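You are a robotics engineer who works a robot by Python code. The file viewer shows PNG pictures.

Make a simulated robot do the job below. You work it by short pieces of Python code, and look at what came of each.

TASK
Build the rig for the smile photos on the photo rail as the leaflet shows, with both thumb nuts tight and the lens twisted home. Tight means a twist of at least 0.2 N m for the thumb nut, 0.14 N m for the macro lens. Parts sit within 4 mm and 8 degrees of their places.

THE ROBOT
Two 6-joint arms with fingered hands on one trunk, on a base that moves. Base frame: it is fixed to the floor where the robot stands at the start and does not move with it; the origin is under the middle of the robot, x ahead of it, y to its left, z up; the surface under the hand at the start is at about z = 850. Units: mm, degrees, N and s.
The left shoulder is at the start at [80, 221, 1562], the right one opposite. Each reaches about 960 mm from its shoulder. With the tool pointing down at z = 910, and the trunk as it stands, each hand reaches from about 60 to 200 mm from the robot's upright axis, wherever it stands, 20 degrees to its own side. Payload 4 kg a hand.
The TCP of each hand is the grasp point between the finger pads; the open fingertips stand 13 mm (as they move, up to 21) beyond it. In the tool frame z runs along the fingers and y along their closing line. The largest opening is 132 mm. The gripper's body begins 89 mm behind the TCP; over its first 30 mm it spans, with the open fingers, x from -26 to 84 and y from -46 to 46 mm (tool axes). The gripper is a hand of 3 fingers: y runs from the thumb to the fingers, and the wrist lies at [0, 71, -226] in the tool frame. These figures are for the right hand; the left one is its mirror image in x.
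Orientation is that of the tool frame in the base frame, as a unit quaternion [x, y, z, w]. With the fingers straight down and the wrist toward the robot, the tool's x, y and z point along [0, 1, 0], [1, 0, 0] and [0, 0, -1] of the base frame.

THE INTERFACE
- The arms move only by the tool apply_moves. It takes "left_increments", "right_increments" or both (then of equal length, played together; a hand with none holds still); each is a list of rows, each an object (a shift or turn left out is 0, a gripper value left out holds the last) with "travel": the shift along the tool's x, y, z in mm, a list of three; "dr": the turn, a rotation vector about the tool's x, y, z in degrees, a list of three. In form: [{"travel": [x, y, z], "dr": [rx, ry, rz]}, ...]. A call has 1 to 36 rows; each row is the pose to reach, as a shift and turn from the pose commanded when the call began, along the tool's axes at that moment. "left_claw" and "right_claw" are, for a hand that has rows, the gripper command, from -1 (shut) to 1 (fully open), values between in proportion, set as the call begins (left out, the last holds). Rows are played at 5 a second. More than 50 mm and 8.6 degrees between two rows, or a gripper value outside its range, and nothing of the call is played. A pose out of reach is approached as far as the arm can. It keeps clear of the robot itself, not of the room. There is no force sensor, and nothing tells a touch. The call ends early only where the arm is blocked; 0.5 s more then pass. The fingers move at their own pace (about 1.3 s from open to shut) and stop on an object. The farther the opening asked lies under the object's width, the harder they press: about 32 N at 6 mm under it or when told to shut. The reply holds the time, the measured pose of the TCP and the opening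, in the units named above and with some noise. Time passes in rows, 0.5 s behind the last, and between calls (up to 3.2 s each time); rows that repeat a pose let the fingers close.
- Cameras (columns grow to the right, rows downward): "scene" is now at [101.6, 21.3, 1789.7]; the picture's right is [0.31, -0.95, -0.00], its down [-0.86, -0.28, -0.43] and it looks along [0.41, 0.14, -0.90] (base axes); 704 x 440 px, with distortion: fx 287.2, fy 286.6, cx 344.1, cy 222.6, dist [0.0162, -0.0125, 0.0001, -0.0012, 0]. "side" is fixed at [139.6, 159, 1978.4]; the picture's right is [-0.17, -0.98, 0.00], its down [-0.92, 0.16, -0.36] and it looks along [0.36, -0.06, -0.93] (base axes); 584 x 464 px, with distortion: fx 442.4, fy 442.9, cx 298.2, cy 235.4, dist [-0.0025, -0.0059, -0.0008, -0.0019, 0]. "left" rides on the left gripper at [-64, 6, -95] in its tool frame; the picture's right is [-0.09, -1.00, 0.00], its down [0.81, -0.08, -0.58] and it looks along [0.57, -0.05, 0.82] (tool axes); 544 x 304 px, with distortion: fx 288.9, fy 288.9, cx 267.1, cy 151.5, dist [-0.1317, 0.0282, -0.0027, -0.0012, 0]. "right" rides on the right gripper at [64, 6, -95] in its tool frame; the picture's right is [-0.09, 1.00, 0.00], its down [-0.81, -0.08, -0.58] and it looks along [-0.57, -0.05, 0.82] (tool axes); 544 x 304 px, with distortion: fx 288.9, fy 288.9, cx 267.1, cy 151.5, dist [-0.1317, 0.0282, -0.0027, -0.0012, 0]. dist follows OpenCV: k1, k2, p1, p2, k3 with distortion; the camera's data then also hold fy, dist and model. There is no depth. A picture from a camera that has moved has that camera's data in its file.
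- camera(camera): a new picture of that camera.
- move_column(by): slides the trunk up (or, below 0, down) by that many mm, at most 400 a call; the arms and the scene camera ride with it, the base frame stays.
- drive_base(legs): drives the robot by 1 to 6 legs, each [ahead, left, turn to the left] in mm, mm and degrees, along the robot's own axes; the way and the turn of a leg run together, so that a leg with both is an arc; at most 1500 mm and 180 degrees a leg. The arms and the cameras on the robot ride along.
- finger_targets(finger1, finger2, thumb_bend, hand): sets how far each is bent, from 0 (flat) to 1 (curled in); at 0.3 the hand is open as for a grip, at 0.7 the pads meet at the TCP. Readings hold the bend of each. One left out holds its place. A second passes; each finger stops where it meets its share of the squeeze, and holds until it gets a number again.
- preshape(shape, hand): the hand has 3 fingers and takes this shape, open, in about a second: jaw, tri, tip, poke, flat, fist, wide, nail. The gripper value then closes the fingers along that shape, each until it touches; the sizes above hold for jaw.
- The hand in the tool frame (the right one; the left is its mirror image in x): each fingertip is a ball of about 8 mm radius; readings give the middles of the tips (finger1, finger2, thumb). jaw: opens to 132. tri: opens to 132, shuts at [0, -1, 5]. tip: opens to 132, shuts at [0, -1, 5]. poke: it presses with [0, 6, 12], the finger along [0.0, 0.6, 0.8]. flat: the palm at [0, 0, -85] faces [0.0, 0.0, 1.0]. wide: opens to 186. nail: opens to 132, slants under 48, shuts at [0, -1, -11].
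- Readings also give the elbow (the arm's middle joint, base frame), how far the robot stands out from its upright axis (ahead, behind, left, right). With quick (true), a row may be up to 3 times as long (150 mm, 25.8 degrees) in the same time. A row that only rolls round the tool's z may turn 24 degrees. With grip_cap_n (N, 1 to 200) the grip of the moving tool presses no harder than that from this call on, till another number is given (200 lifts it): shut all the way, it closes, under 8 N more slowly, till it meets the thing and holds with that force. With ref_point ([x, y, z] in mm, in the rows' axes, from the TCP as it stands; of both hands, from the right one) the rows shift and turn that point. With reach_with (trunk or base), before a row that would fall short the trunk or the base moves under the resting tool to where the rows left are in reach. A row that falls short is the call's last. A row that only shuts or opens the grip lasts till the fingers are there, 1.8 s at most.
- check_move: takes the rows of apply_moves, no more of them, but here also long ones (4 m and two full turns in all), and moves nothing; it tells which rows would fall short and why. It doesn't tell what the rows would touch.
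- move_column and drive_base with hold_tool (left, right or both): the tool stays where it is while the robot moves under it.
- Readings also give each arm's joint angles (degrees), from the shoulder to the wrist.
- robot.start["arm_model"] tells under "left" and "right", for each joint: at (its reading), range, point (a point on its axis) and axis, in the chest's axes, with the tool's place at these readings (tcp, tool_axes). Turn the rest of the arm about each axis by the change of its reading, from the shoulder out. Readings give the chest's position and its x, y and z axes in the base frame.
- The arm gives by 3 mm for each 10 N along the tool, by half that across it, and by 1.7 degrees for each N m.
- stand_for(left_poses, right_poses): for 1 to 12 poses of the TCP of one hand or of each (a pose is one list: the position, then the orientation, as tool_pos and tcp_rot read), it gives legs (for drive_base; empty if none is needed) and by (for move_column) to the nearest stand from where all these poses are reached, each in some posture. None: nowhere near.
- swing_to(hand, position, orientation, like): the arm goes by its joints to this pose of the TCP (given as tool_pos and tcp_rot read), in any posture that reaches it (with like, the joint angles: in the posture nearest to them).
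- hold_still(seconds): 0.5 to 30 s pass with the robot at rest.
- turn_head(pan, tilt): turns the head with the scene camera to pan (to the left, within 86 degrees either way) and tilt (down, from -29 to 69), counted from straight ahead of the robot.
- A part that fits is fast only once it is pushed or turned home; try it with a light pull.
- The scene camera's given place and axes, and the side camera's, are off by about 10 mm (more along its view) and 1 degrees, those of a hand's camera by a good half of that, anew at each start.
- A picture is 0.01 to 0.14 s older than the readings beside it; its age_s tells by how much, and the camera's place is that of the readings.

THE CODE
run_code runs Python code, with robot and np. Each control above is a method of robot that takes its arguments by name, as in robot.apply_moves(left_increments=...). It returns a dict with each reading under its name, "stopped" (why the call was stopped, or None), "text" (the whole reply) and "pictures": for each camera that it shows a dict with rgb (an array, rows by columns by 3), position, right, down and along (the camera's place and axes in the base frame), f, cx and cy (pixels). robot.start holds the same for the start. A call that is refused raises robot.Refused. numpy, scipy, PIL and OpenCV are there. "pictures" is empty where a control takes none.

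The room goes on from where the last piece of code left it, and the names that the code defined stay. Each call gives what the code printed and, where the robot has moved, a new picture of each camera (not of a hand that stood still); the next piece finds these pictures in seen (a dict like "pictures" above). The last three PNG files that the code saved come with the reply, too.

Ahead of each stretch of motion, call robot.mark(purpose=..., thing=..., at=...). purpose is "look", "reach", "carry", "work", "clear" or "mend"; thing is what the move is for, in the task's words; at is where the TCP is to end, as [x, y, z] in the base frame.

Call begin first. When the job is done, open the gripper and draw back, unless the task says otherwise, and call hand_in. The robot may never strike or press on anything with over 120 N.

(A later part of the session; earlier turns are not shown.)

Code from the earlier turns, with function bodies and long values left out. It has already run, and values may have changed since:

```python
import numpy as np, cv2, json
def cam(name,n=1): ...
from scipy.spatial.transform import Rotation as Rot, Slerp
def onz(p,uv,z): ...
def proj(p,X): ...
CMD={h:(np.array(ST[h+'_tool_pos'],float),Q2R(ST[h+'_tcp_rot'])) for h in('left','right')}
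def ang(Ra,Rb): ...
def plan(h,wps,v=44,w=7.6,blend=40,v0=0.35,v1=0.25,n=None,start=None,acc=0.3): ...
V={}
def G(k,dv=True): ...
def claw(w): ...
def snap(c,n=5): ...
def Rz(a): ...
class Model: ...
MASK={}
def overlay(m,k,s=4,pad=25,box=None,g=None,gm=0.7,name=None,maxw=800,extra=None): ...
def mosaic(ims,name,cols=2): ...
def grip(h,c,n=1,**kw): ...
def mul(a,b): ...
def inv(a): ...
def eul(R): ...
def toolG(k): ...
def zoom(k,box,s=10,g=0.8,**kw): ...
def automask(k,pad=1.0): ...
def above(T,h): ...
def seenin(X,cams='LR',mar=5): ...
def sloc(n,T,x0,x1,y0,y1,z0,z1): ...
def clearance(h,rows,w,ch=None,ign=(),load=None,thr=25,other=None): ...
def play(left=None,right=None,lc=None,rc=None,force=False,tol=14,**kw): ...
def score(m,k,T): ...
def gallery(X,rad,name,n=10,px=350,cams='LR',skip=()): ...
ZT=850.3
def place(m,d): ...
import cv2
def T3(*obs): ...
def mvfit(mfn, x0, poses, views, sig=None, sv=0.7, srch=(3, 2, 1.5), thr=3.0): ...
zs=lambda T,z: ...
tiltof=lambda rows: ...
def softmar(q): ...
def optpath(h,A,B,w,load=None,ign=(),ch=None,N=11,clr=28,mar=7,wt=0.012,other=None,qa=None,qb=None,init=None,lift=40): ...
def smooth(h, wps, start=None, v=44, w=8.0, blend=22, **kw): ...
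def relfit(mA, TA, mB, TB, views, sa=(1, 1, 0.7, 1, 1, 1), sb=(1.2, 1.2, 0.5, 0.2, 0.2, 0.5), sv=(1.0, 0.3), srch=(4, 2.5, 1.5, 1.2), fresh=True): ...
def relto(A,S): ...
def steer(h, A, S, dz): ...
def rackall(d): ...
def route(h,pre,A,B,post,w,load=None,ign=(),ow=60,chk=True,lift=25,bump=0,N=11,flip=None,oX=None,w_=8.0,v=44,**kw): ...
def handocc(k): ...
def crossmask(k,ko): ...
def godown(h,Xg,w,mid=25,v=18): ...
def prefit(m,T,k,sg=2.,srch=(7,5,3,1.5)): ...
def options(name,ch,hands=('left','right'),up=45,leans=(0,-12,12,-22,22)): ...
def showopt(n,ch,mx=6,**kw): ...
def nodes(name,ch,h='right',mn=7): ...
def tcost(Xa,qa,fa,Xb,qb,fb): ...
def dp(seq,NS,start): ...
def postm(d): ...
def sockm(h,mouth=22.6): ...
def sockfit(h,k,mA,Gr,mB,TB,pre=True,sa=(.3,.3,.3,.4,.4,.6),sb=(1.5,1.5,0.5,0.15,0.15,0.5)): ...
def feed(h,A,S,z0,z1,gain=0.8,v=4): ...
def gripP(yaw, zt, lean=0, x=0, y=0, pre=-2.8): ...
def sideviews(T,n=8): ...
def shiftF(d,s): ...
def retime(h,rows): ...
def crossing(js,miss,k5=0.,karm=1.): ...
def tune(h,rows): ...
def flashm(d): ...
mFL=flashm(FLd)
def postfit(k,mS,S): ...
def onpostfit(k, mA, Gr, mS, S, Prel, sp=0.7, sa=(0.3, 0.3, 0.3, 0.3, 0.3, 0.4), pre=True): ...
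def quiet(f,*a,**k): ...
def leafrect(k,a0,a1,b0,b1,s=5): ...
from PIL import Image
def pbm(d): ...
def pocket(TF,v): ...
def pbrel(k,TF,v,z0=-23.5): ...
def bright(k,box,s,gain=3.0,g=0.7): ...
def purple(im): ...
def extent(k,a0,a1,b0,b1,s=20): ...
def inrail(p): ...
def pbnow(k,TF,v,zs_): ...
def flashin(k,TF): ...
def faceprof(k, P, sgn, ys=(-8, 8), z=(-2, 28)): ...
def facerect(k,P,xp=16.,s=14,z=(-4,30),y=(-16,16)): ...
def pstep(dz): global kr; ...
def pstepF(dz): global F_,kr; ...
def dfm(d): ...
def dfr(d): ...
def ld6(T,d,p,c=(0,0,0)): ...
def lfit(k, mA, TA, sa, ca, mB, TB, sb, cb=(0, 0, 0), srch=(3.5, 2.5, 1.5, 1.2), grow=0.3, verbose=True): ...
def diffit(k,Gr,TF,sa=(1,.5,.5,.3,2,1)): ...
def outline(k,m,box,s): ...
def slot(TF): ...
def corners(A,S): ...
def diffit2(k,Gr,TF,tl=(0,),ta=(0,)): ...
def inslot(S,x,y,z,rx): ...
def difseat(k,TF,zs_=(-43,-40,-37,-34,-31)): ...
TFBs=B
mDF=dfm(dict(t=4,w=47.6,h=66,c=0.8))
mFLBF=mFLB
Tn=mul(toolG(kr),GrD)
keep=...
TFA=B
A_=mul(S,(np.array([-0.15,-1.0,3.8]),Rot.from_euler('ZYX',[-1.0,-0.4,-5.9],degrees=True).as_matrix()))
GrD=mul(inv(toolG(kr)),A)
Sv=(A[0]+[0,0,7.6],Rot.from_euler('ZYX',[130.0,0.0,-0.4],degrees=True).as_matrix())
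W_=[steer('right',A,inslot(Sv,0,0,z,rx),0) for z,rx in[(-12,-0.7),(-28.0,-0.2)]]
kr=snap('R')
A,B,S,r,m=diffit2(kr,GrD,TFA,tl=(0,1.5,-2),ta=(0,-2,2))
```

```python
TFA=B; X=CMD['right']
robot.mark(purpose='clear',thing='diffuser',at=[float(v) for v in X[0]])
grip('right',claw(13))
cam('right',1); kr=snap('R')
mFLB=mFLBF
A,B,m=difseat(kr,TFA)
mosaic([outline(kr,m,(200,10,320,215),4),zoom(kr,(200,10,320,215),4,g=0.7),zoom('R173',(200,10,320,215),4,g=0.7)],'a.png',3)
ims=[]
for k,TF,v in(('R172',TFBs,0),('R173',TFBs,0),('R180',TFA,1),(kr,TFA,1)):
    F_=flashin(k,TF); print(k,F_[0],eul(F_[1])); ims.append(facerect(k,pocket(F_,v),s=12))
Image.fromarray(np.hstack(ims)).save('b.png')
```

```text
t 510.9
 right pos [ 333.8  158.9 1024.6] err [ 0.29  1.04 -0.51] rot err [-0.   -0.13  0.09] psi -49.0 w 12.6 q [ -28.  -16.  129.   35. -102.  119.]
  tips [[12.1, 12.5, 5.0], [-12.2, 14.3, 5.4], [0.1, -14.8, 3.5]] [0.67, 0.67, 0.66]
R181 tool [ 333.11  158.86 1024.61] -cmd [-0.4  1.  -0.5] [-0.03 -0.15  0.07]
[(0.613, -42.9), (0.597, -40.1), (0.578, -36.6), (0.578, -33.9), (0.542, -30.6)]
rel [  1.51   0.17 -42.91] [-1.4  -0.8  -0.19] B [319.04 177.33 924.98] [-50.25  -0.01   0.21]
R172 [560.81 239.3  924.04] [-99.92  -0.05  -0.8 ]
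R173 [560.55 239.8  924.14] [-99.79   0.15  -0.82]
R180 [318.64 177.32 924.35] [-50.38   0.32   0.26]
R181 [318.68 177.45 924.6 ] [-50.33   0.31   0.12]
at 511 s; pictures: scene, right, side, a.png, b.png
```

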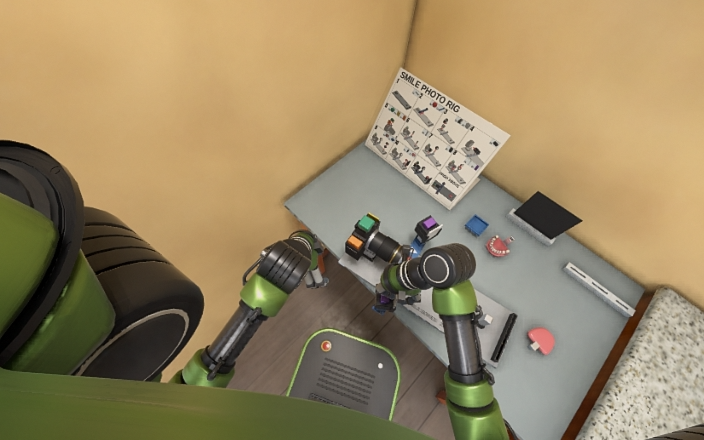

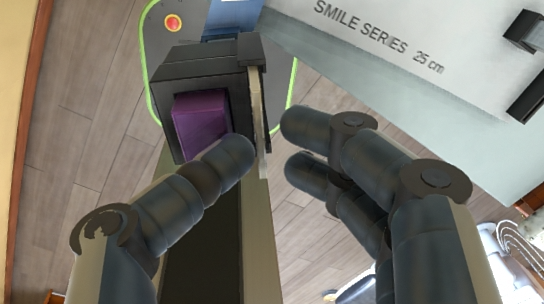

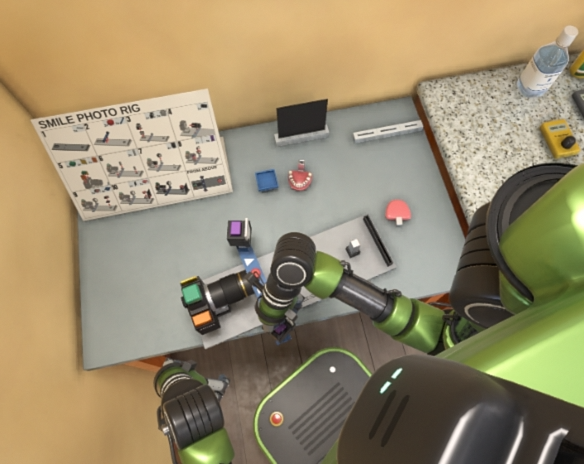

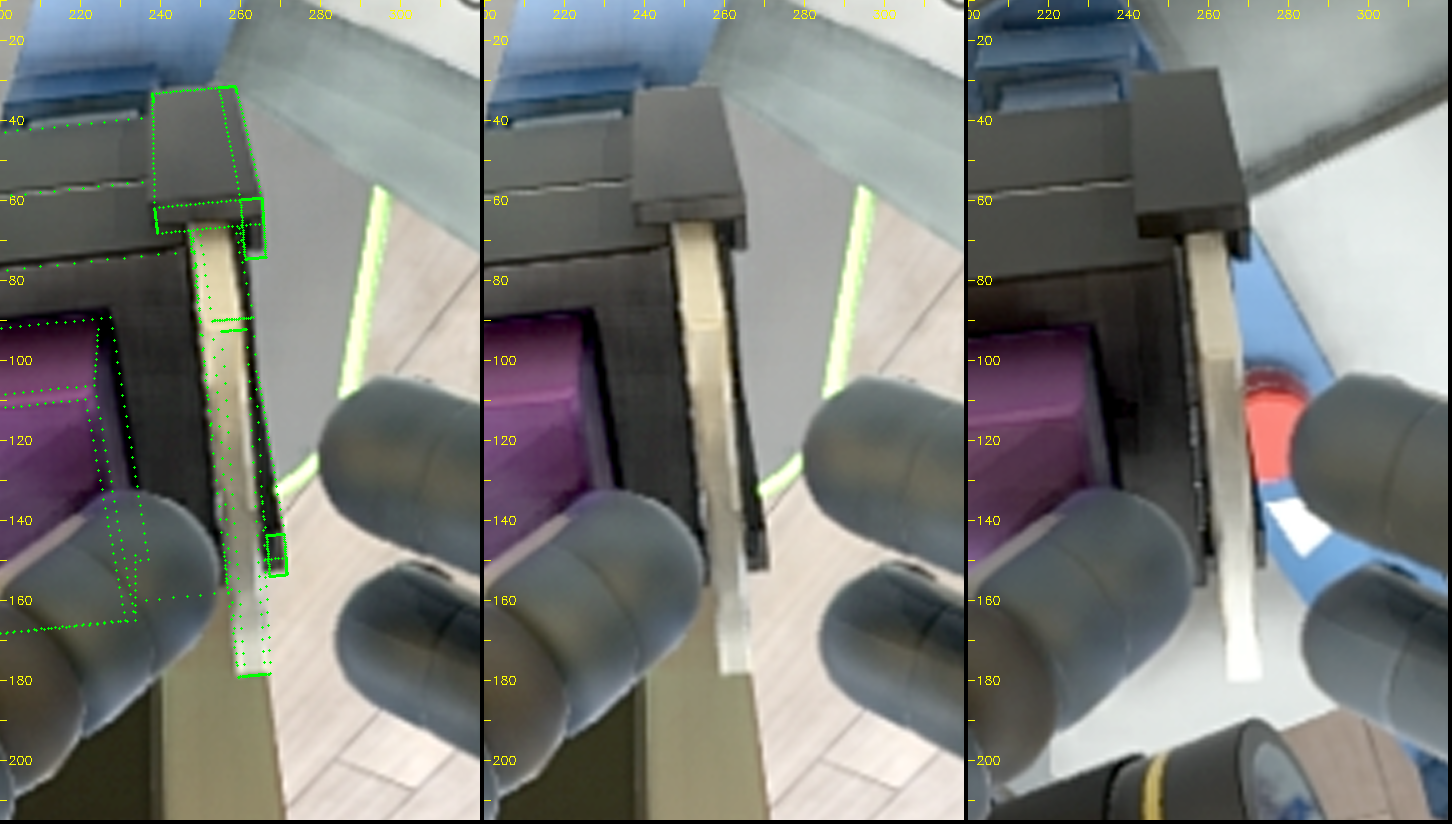

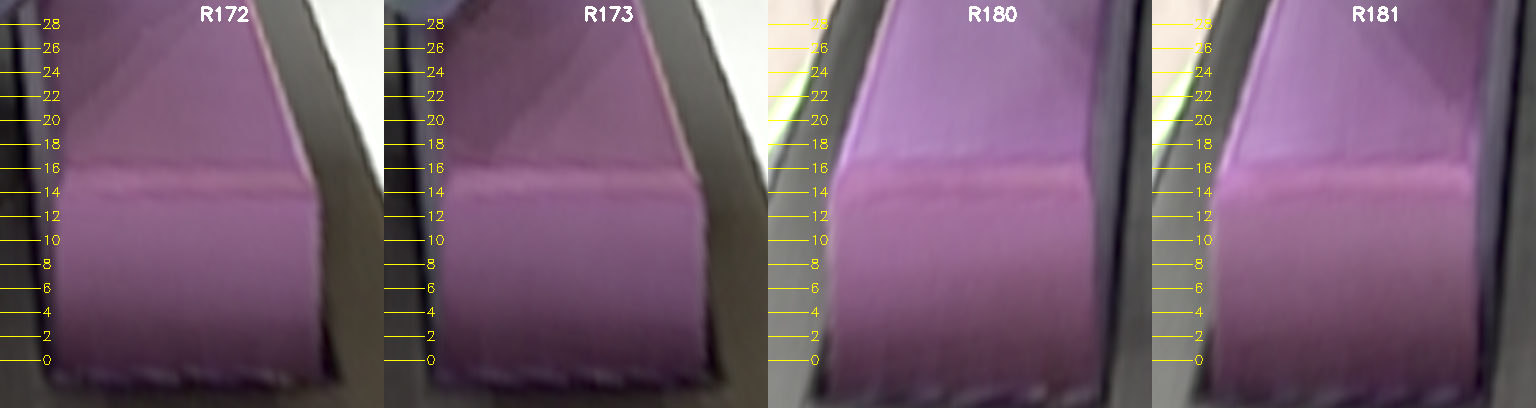

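```python
TFA=flashin(kr,TFA); sloc('difN',slot(TFA),-2,2,-24,24,0,24.5)
topb=above(pocket(TFA,1),14.2); topb=(topb[0],Rz(eul(topb[1])[0]))
eT=toolG(kr)[0]-CMD['right'][0]
Gpress=gripP(90,0,0,pre=-2.0)
Xh=mul(above(topb,17),Gpress); Xh=(Xh[0]-eT,Xh[1]); print(Xh[0]-CMD['right'][0],ang(Xh[1],CMD['right'][1]))
Xe=above(Xh,-11.3)
rows=plan('right',[above(CMD['right'],7),Xh],v=10,w=3,blend=3,v0=0.7,v1=0.6)+plan('right',[Xe],start=Xh,v=4,v0=0.9,v1=0.4)
clearance('right',rows,0,thr=20)
robot.mark(purpose='work',thing='flash battery',at=[float(v) for v in Xe[0]])
play(right=rows,rc=-1,grip_cap_n=12)
kr=snap('R'); F_=flashin(kr,TFA); P=pocket(F_,1); print(kr,F_[0],eul(F_[1]))
tp=np.array(V[kr]['st']['right_fingertips']); T=toolG(kr); print(' tips over rim',((tp@T[1].T+T[0]-P[0])@P[1]).round(1),tp[:,2])
Image.fromarray(np.hstack([facerect('R150',pocket(flashin('R150',TFA),1)),facerect(kr,P),facerect('R163',pocket(flashin('R163',TFBs),0))])).save('a.png')
```

```text
[-17.18  21.67   5.21] 4.623402517679086
  right clear: batN -1 (tip@8), difN 4 (tip@8), flashA 14 (tip@8)
t 513.1
 right pos [ 316.4  181.2 1020.9] err [0.07 1.67 1.88] rot err [-0.06 -0.04 -0.26] psi -50.6 w 0.0 q [-32. -17. 129.  35. -94. 120.]
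R182 tool [ 315.86  180.77 1021.01] -cmd [-0.47  1.24  1.99] [-0.04  0.02 -0.31]
R182 [318.73 177.52 923.72] [-50.34   0.15   0.2 ]
 tips over rim [[-12.4   2.1  24.2]
 [ 11.5   2.7  23.5]
 [ -0.6  -3.7  25.5]] [3.6 4.4 2.1]
at 513 s; pictures: scene, right, side, a.png
```

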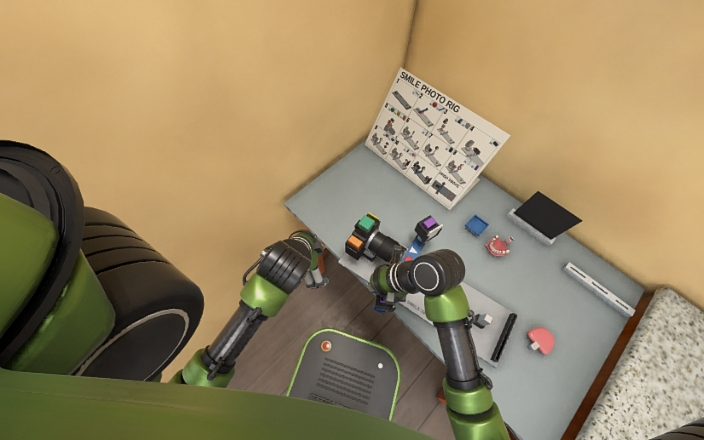

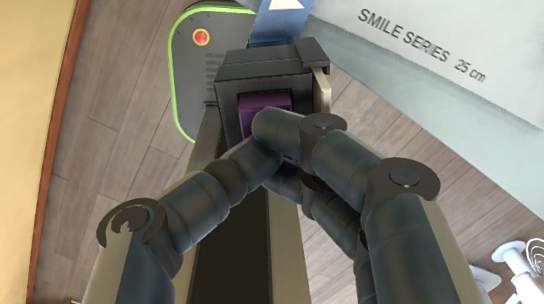

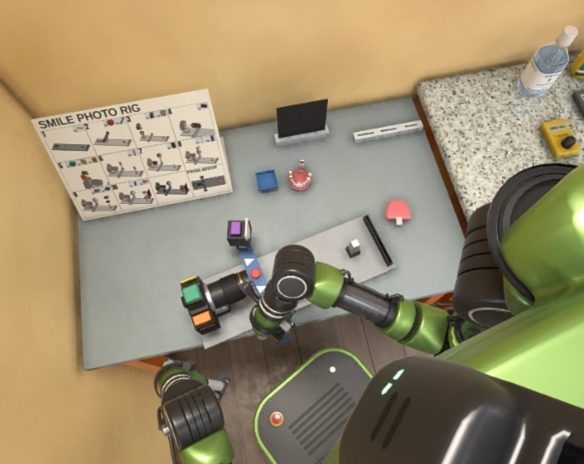

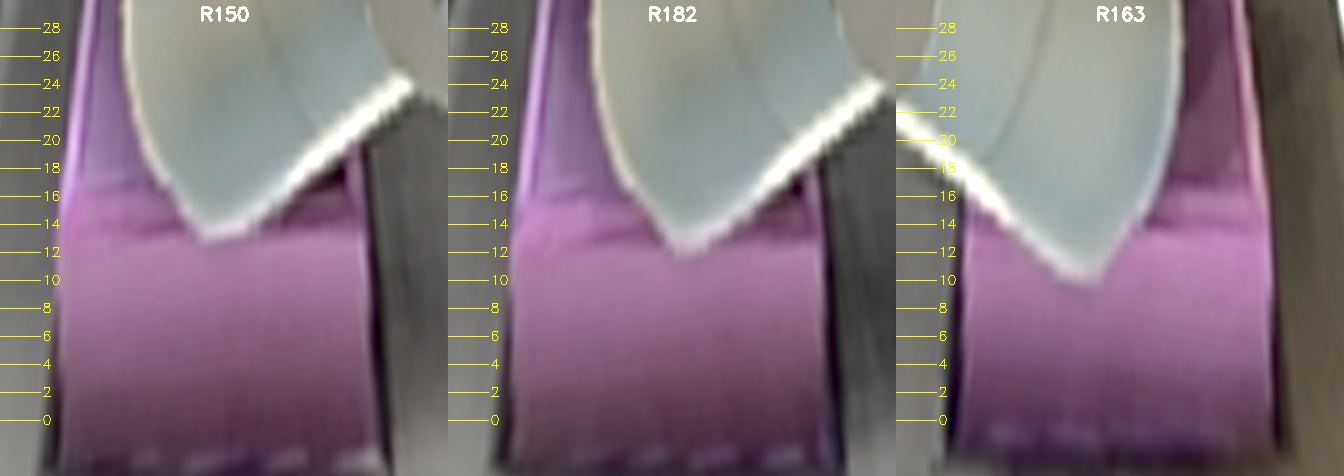

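```python
gallery((745.5,151,868),55,'a.png',n=10,px=320)
gallery((745,53,880),62,'b.png',n=10,px=320)
gallery((585,-189,868),62,'c.png',n=10,px=320)
```

```text
[('R39', 113), ('R37', 242), ('R68', 284), ('R140', 327), ('R29', 335), ('R40', 335), ('R121', 420), ('R164', 439), ('R79', 458), ('R77', 469)]
[('R69', 180), ('R133', 199), ('R68', 211), ('R142', 225), ('R130', 231), ('R140', 246), ('R102', 249), ('R79', 363), ('R77', 373), ('R120', 373)]
[('R123', 167), ('R121', 246), ('R91', 264), ('R2', 279), ('R5', 283), ('L72', 565), ('L32', 691), ('L45', 786)]
at 513 s; pictures: a.png, b.png, c.png
```

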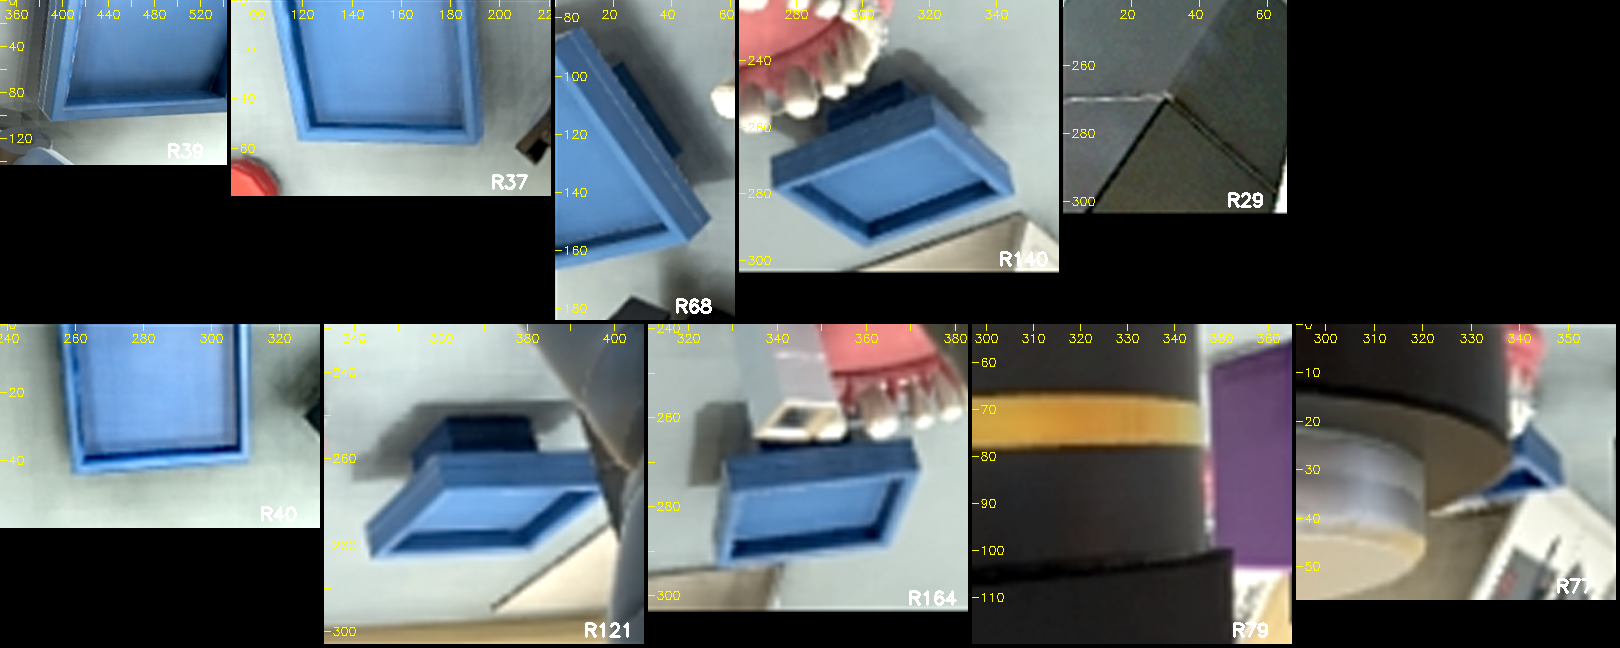

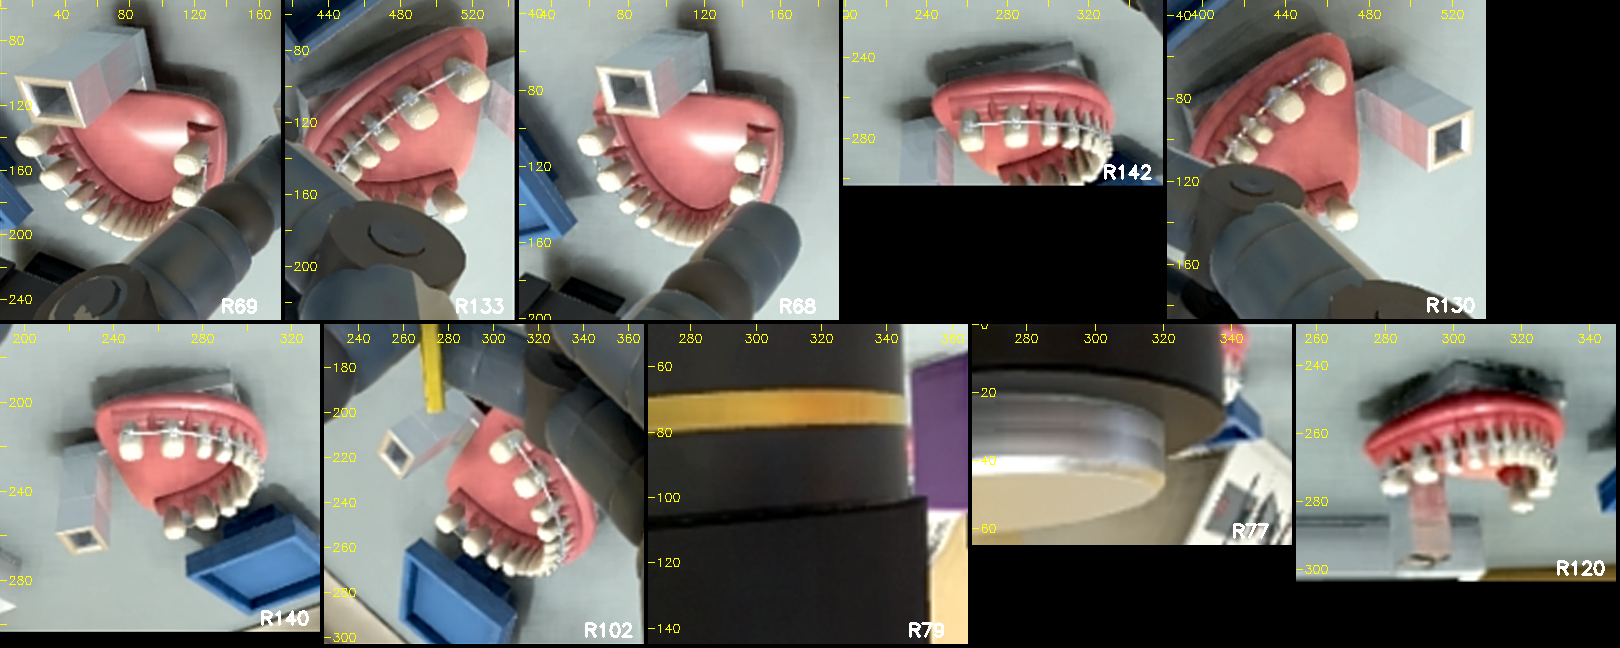

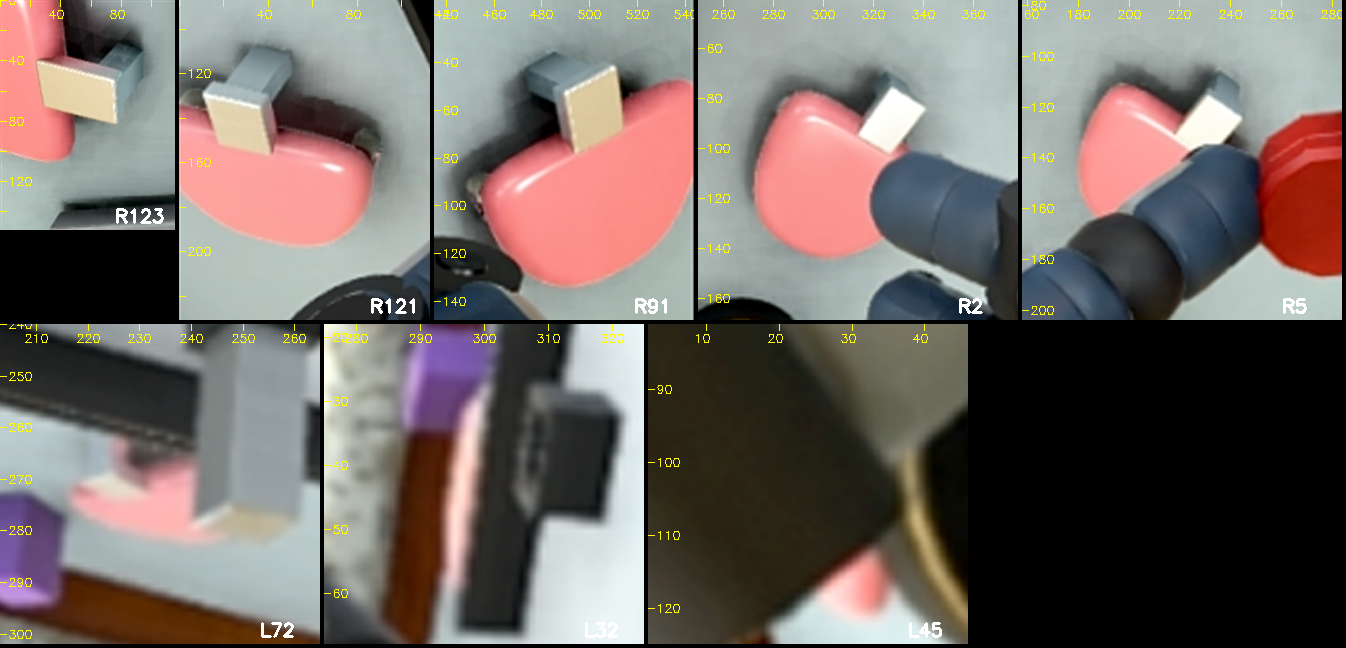

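```python
def stagem(d):
    m=Model().box((0,0),d['so'],d['so'],0,d['z0'],top=False); m.box((0,0),d['l'],d['w'],d['z0'],d['z1']); m.rect((0,0),d['li'],d['wi'],d['z1']); return m
print([(k,uv,dd) for k,uv,dd in seenin((745.5,151,875),'LR',mar=-30) if dd<460])
d0=dict(so=28.4,z0=18,z1=30,l=59,w=56,li=52,wi=49)
m=place(stagem(d0),dict(x=745.5,y=151,a=2))
ims=[]
for k in('R140','R102','R164','R37','R39','R40','R130','R132','R68','R121'):
    uv=proj(G(k),np.array([[745.5,151,872.]]))[0]; r_=int(52*289/np.linalg.norm(G(k)['position']-[745.5,151,872])*1.15); box=(max(0,int(uv[0]-r_)),max(0,int(uv[1]-r_)),min(544,int(uv[0]+r_)),min(304,int(uv[1]+r_)))
    im=outline(k,m,box,330/(2*r_)); cv2.putText(im,k,(5,im.shape[0]-8),0,0.6,(255,255,255),2); ims.append(im)
mosaic(ims,'a.png',5)
```

```text
[('L5', [88, 228], 229), ('L6', [55, 274], 209), ('L7', [91, 221], 234), ('L8', [74, 183], 235), ('R6', [367, 237], 439), ('R23', [13, 297], 334), ('R29', [14, 296], 333), ('R37', [153, 17], 235), ('R38', [437, -8], 140), ('R39', [500, 9], 108), ('R40', [286, 15], 328), ('R51', [541, 320], 410), ('R52', [542, 320], 411), ('R68', [1, 134], 280), ('R79', [332, 92], 458), ('R80', [332, 92], 458), ('R102', [283, 292], 330), ('R117', [367, 248], 428), ('R118', [366, 254], 424), ('R119', [369, 261], 422), ('R120', [372, 271], 418), ('R121', [372, 271], 418), ('R130', [387, -9], 185), ('R131', [443, -1], 137), ('R132', [442, -1], 137), ('R133', [439, -3], 135), ('R134', [-25, -17], 294), ('R140', [313, 277], 324), ('R141', [335, 316], 310), ('R142', [336, 319], 309), ('R164', [349, 280], 436), ('R165', [356, 306], 425), ('R166', [356, 307], 425)]
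at 513 s; pictures: a.png
```

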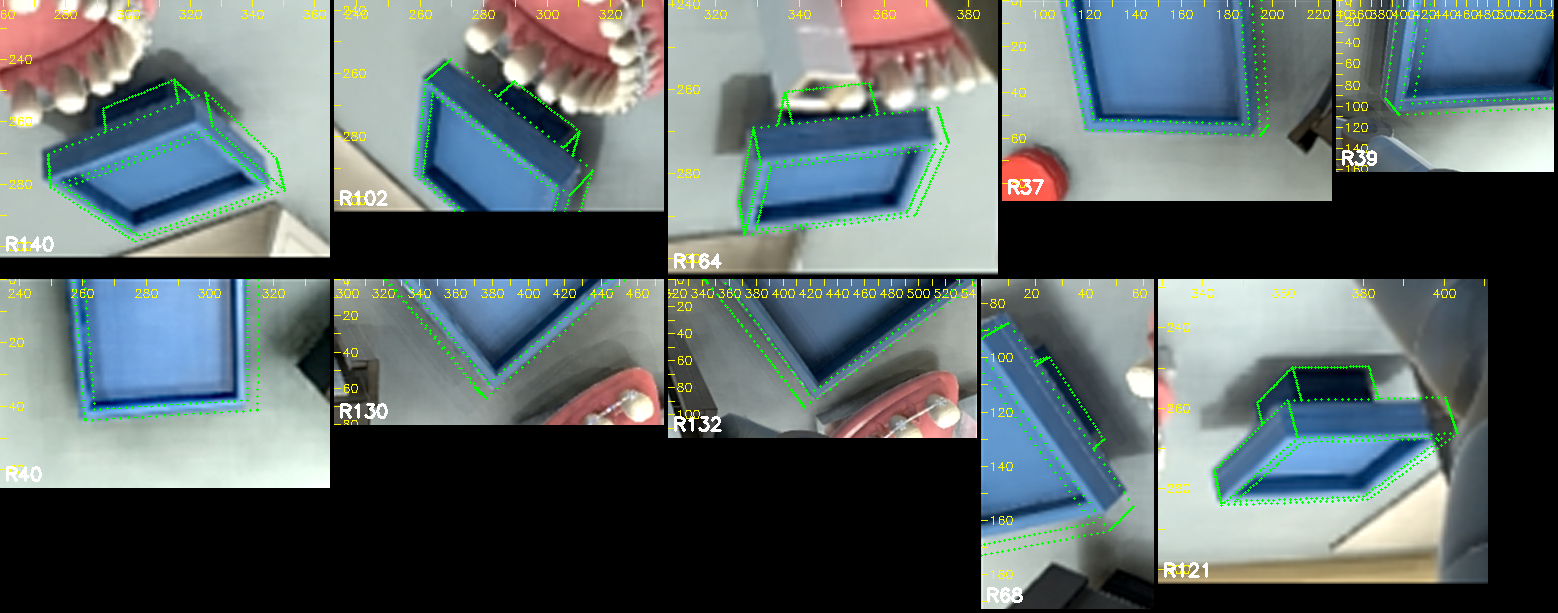

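```python
vs=['R140','R102','R164','R37','R40','R130','R132','R68','R121']
for k in vs:
    if k not in MASK: automask(k,0.3)
d0=dict(so=28.4,z0=18,z1=30,l=56,w=56,li=49,wi=49)
STd,ps,mf=mvfit(stagem,d0,{'p':dict(x=747,y=151,a=2)},{k:'p' for k in vs},sig=dict(so=1,z0=1,z1=1.5,l=2,w=2,li=2,wi=2),sv=1.0,srch=(3.5,2.5,1.5,1.0))
ims=[]
for k in vs:
    uv=proj(G(k),np.array([[745.5,151,872.]]))[0]; r_=int(52*289/np.linalg.norm(G(k)['position']-[745.5,151,872])*1.15); box=(max(0,int(uv[0]-r_)),max(0,int(uv[1]-r_)),min(544,int(uv[0]+r_)),min(304,int(uv[1]+r_)))
    im=outline(k,mf(k),box,330/(2*r_)); cv2.putText(im,k,(5,im.shape[0]-8),0,0.6,(255,255,255),2); ims.append(im)
mosaic(ims,'a.png',5)
mosaic([zoom('R132',(340,0,544,100),5,g=0.7),zoom('R133',(340,0,544,100),5,g=0.7)],'b.png',1)
mosaic([zoom('R69',(0,55,165,215),5,g=0.8),zoom('R142',(220,220,340,304),7,g=0.7)],'c.png',2)
```

```text
so=28.55(0.49) z0=18.08(0.38) z1=29.18(0.33) l=56.06(0.21) w=54.76(0.46) li=50.47(0.24) wi=48.51(0.46) px=747.66(0.37) py=150.84(0.45) pa=2.82(0.12) | n {'R140': (138, 154), 'R102': (106, 108), 'R164': (82, 82), 'R37': (134, 156), 'R40': (89, 89), 'R130': (143, 146), 'R132': (231, 231), 'R68': (71, 132), 'R121': (74, 75)} med 0.22
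at 513 s; pictures: a.png, b.png, c.png
```

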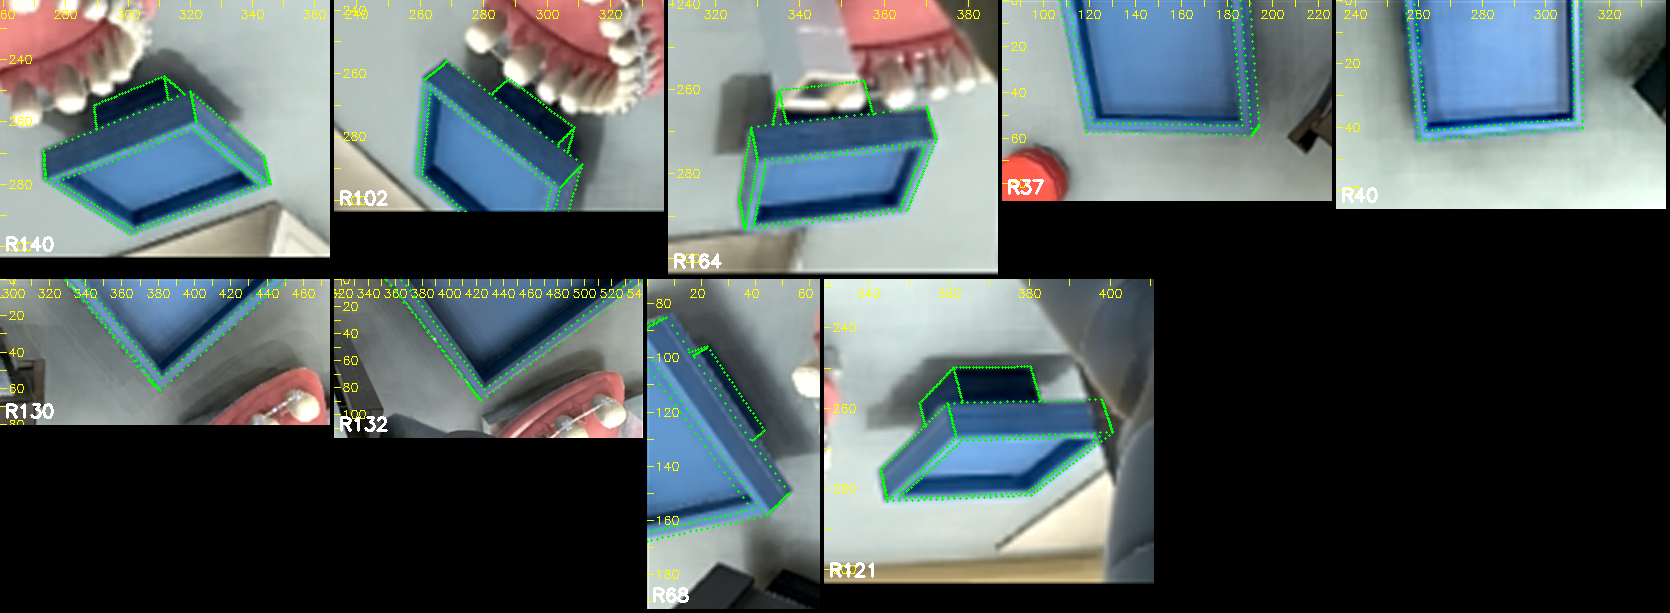

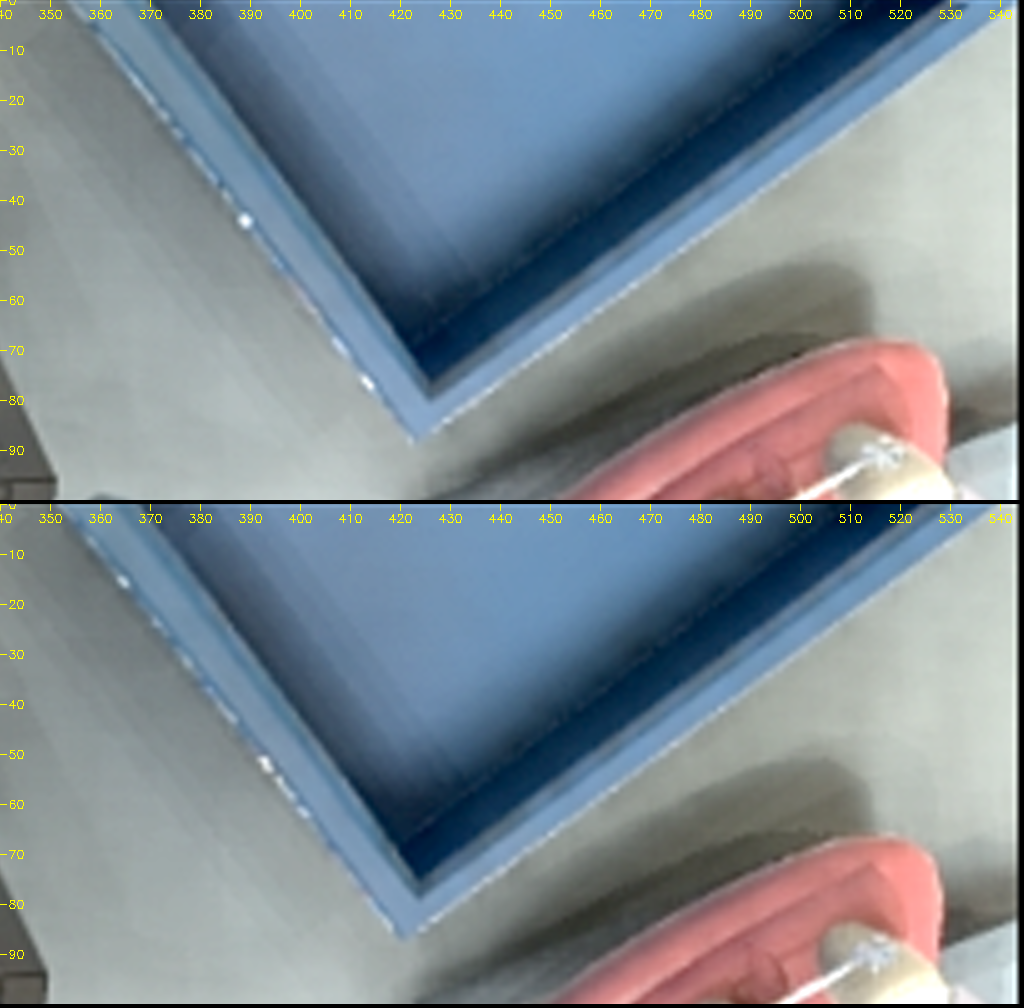

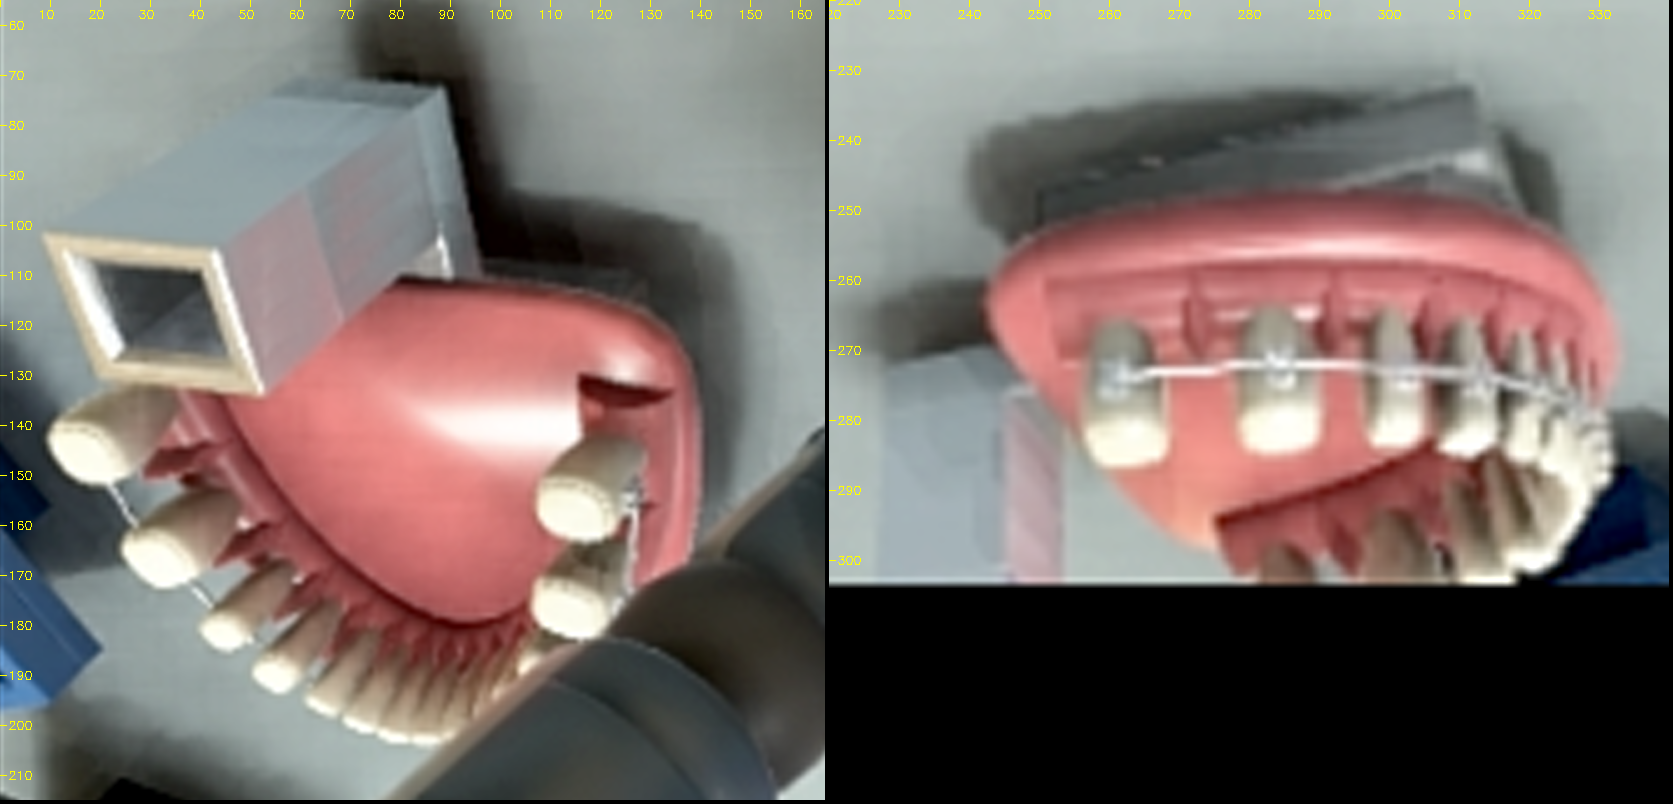

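```python
def oz(k,uv,z): return np.ravel(onz(G(k),np.array([uv],float),z)).round(1)
print('foot bottom',oz('R142',(249.5,248),ZT),oz('R142',(312,232.3),ZT),oz('R142',(319,250),ZT))
print('R69 foot',oz('R69',(97,106),ZT),oz('R69',(125,109),ZT),'arm',oz('R69',(58,71),ZT),oz('R69',(88,72),ZT))
mosaic([zoom('R68',(50,45,190,160),6,g=0.8),zoom('R130',(385,40,544,150),5.3,g=0.8)],'a.png',2)
mosaic([zoom('R140',(205,175,325,280),7,g=0.8),zoom('R102',(240,180,355,280),7,g=0.8)],'b.png',2)
mosaic([zoom('R120',(262,228,345,304),9,g=0.8),zoom('R164',(315,215,395,280),9,g=0.8)],'c.png',2)
```

```text
foot bottom [753.9  31.3 850.3] [706.6  44.6 850.3] [714.4  69.4 850.3]
R69 foot [758.6  48.  850.3] [753.4  31.4 850.3] arm [783.6  60.9 850.3] [779.1  43.  850.3]
at 513 s; pictures: a.png, b.png, c.png
```

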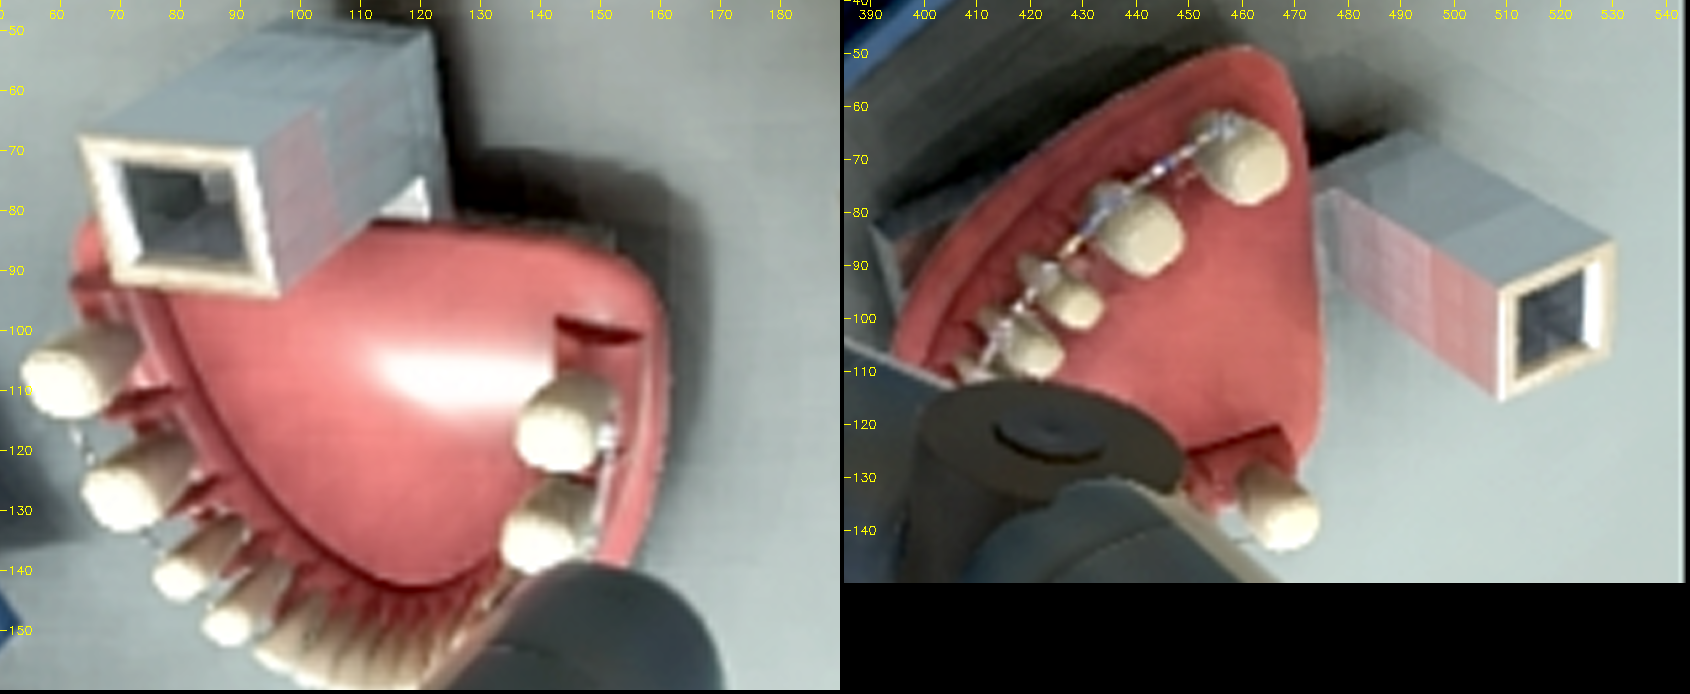

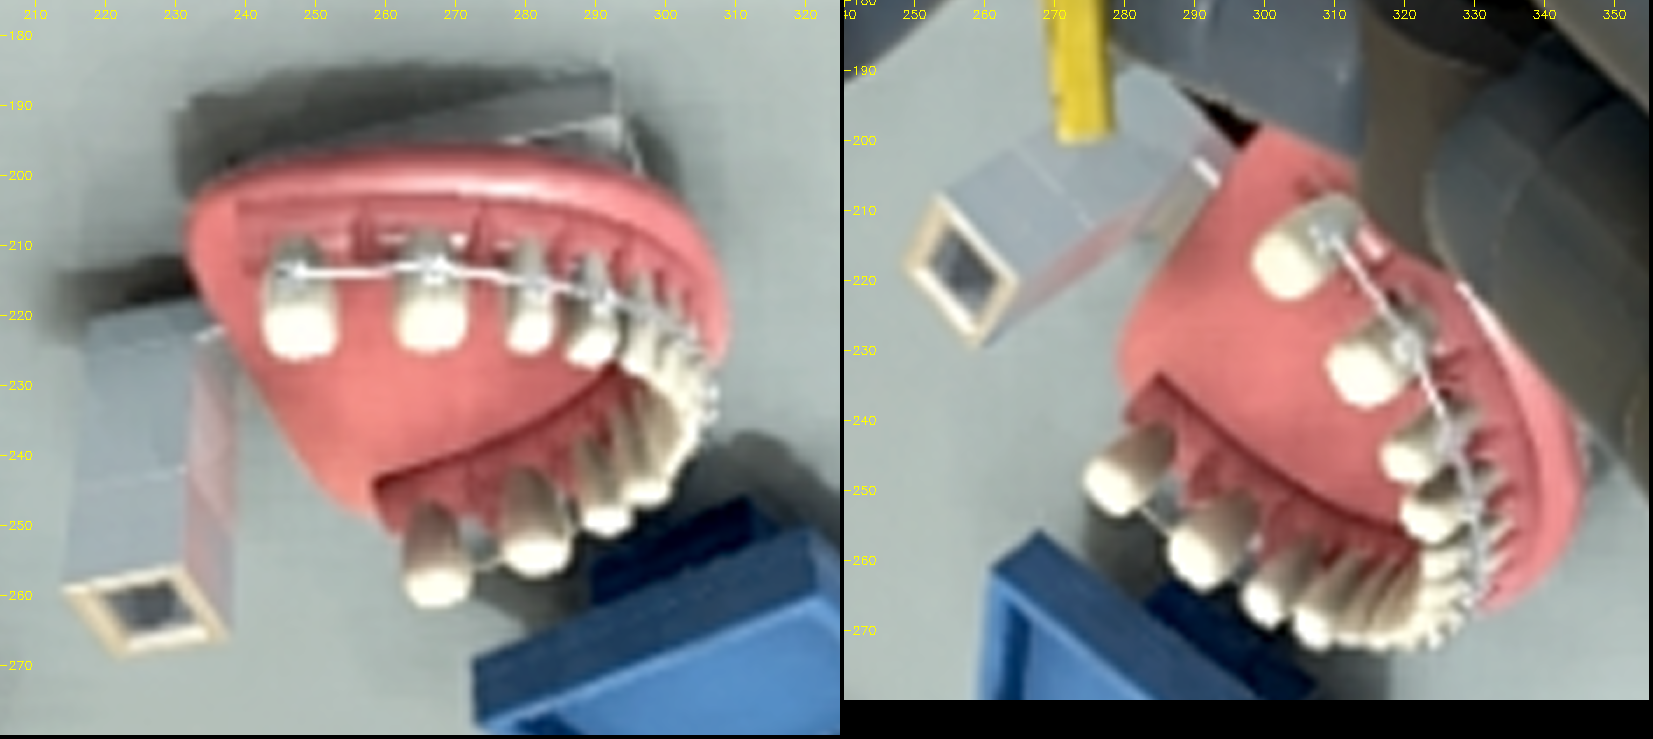

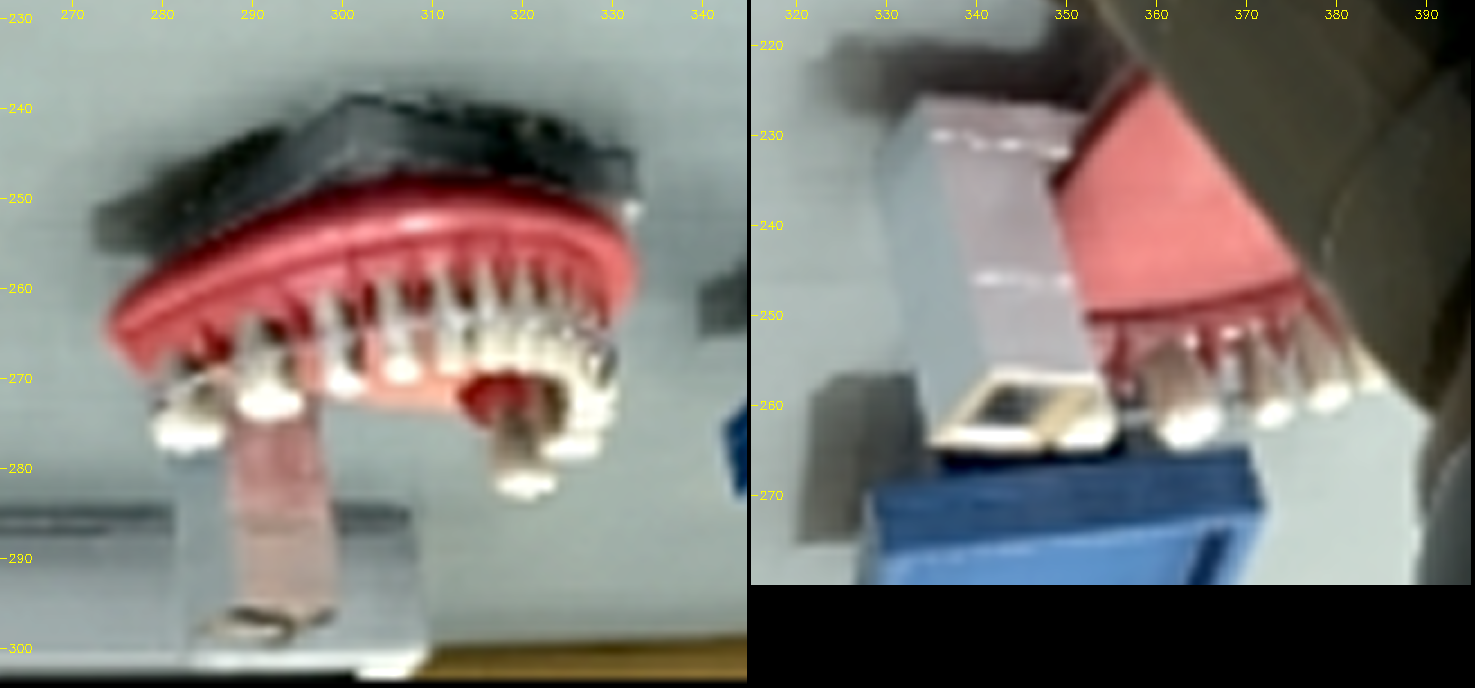

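```python
def ljm(d):
    m=Model().box((0,0),d['f'],d['f'],0,d['fz'])
    m.box((d['hx'],0),d['ho'],d['ho'],d['hz0'],d['hz']); m.rect((d['hx'],0),d['hi'],d['hi'],d['hz'])
    m.occ.append((np.array([(d['hx']-20)/2,0,d['hz0']+3]),np.eye(3),np.array([abs(d['hx']+20)/2,d['ho']/2,3.])))
    return m
def pinkmask(k,grow=2):
    im=np.asarray(V[k]['rgb']).astype(float); pk=((im[...,0]-im[...,1])>0.28*im[...,0])&(im[...,0]>50)
    n,lab,st,_=cv2.connectedComponentsWithStats(pk.astype(np.uint8)); out=np.zeros(pk.shape,np.uint8)
    for i in range(1,n):
        if st[i,4]>150: cv2.fillConvexPoly(out,cv2.convexHull(np.argwhere(lab==i)[:,::-1].astype(np.int32)),1)
    return cv2.dilate(out,np.ones((2*grow+1,2*grow+1),np.uint8))
top=[T3(('R69',a),('R130',b),('R140',c),('R102',e)) for a,b,c,e in[((9,102),(530,85.5),(222,268.7),(258.8,229.3)),((43,105),(529.5,106.5),(214,259),(248.8,217)),((52,133),(508.5,115.5),(231,256),(253.5,208)),((20,131),(508,94),(237.5,266),(264.8,220))]]
print(top)
```

```text
[(array([781.38,  55.19, 896.38]), [3.5, 3.2, 4.5, 9.7]), (array([779.5 ,  38.9 , 898.97]), [2.8, 0.4, 4.1, 6.9]), (array([769.57,  38.33, 897.83]), [2.1, 3.9, 4.3, 9.1]), (array([771.57,  54.75, 894.52]), [3.5, 0.1, 1.8, 5.4])]
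at 513 s; pictures: none, as the robot has not moved
```

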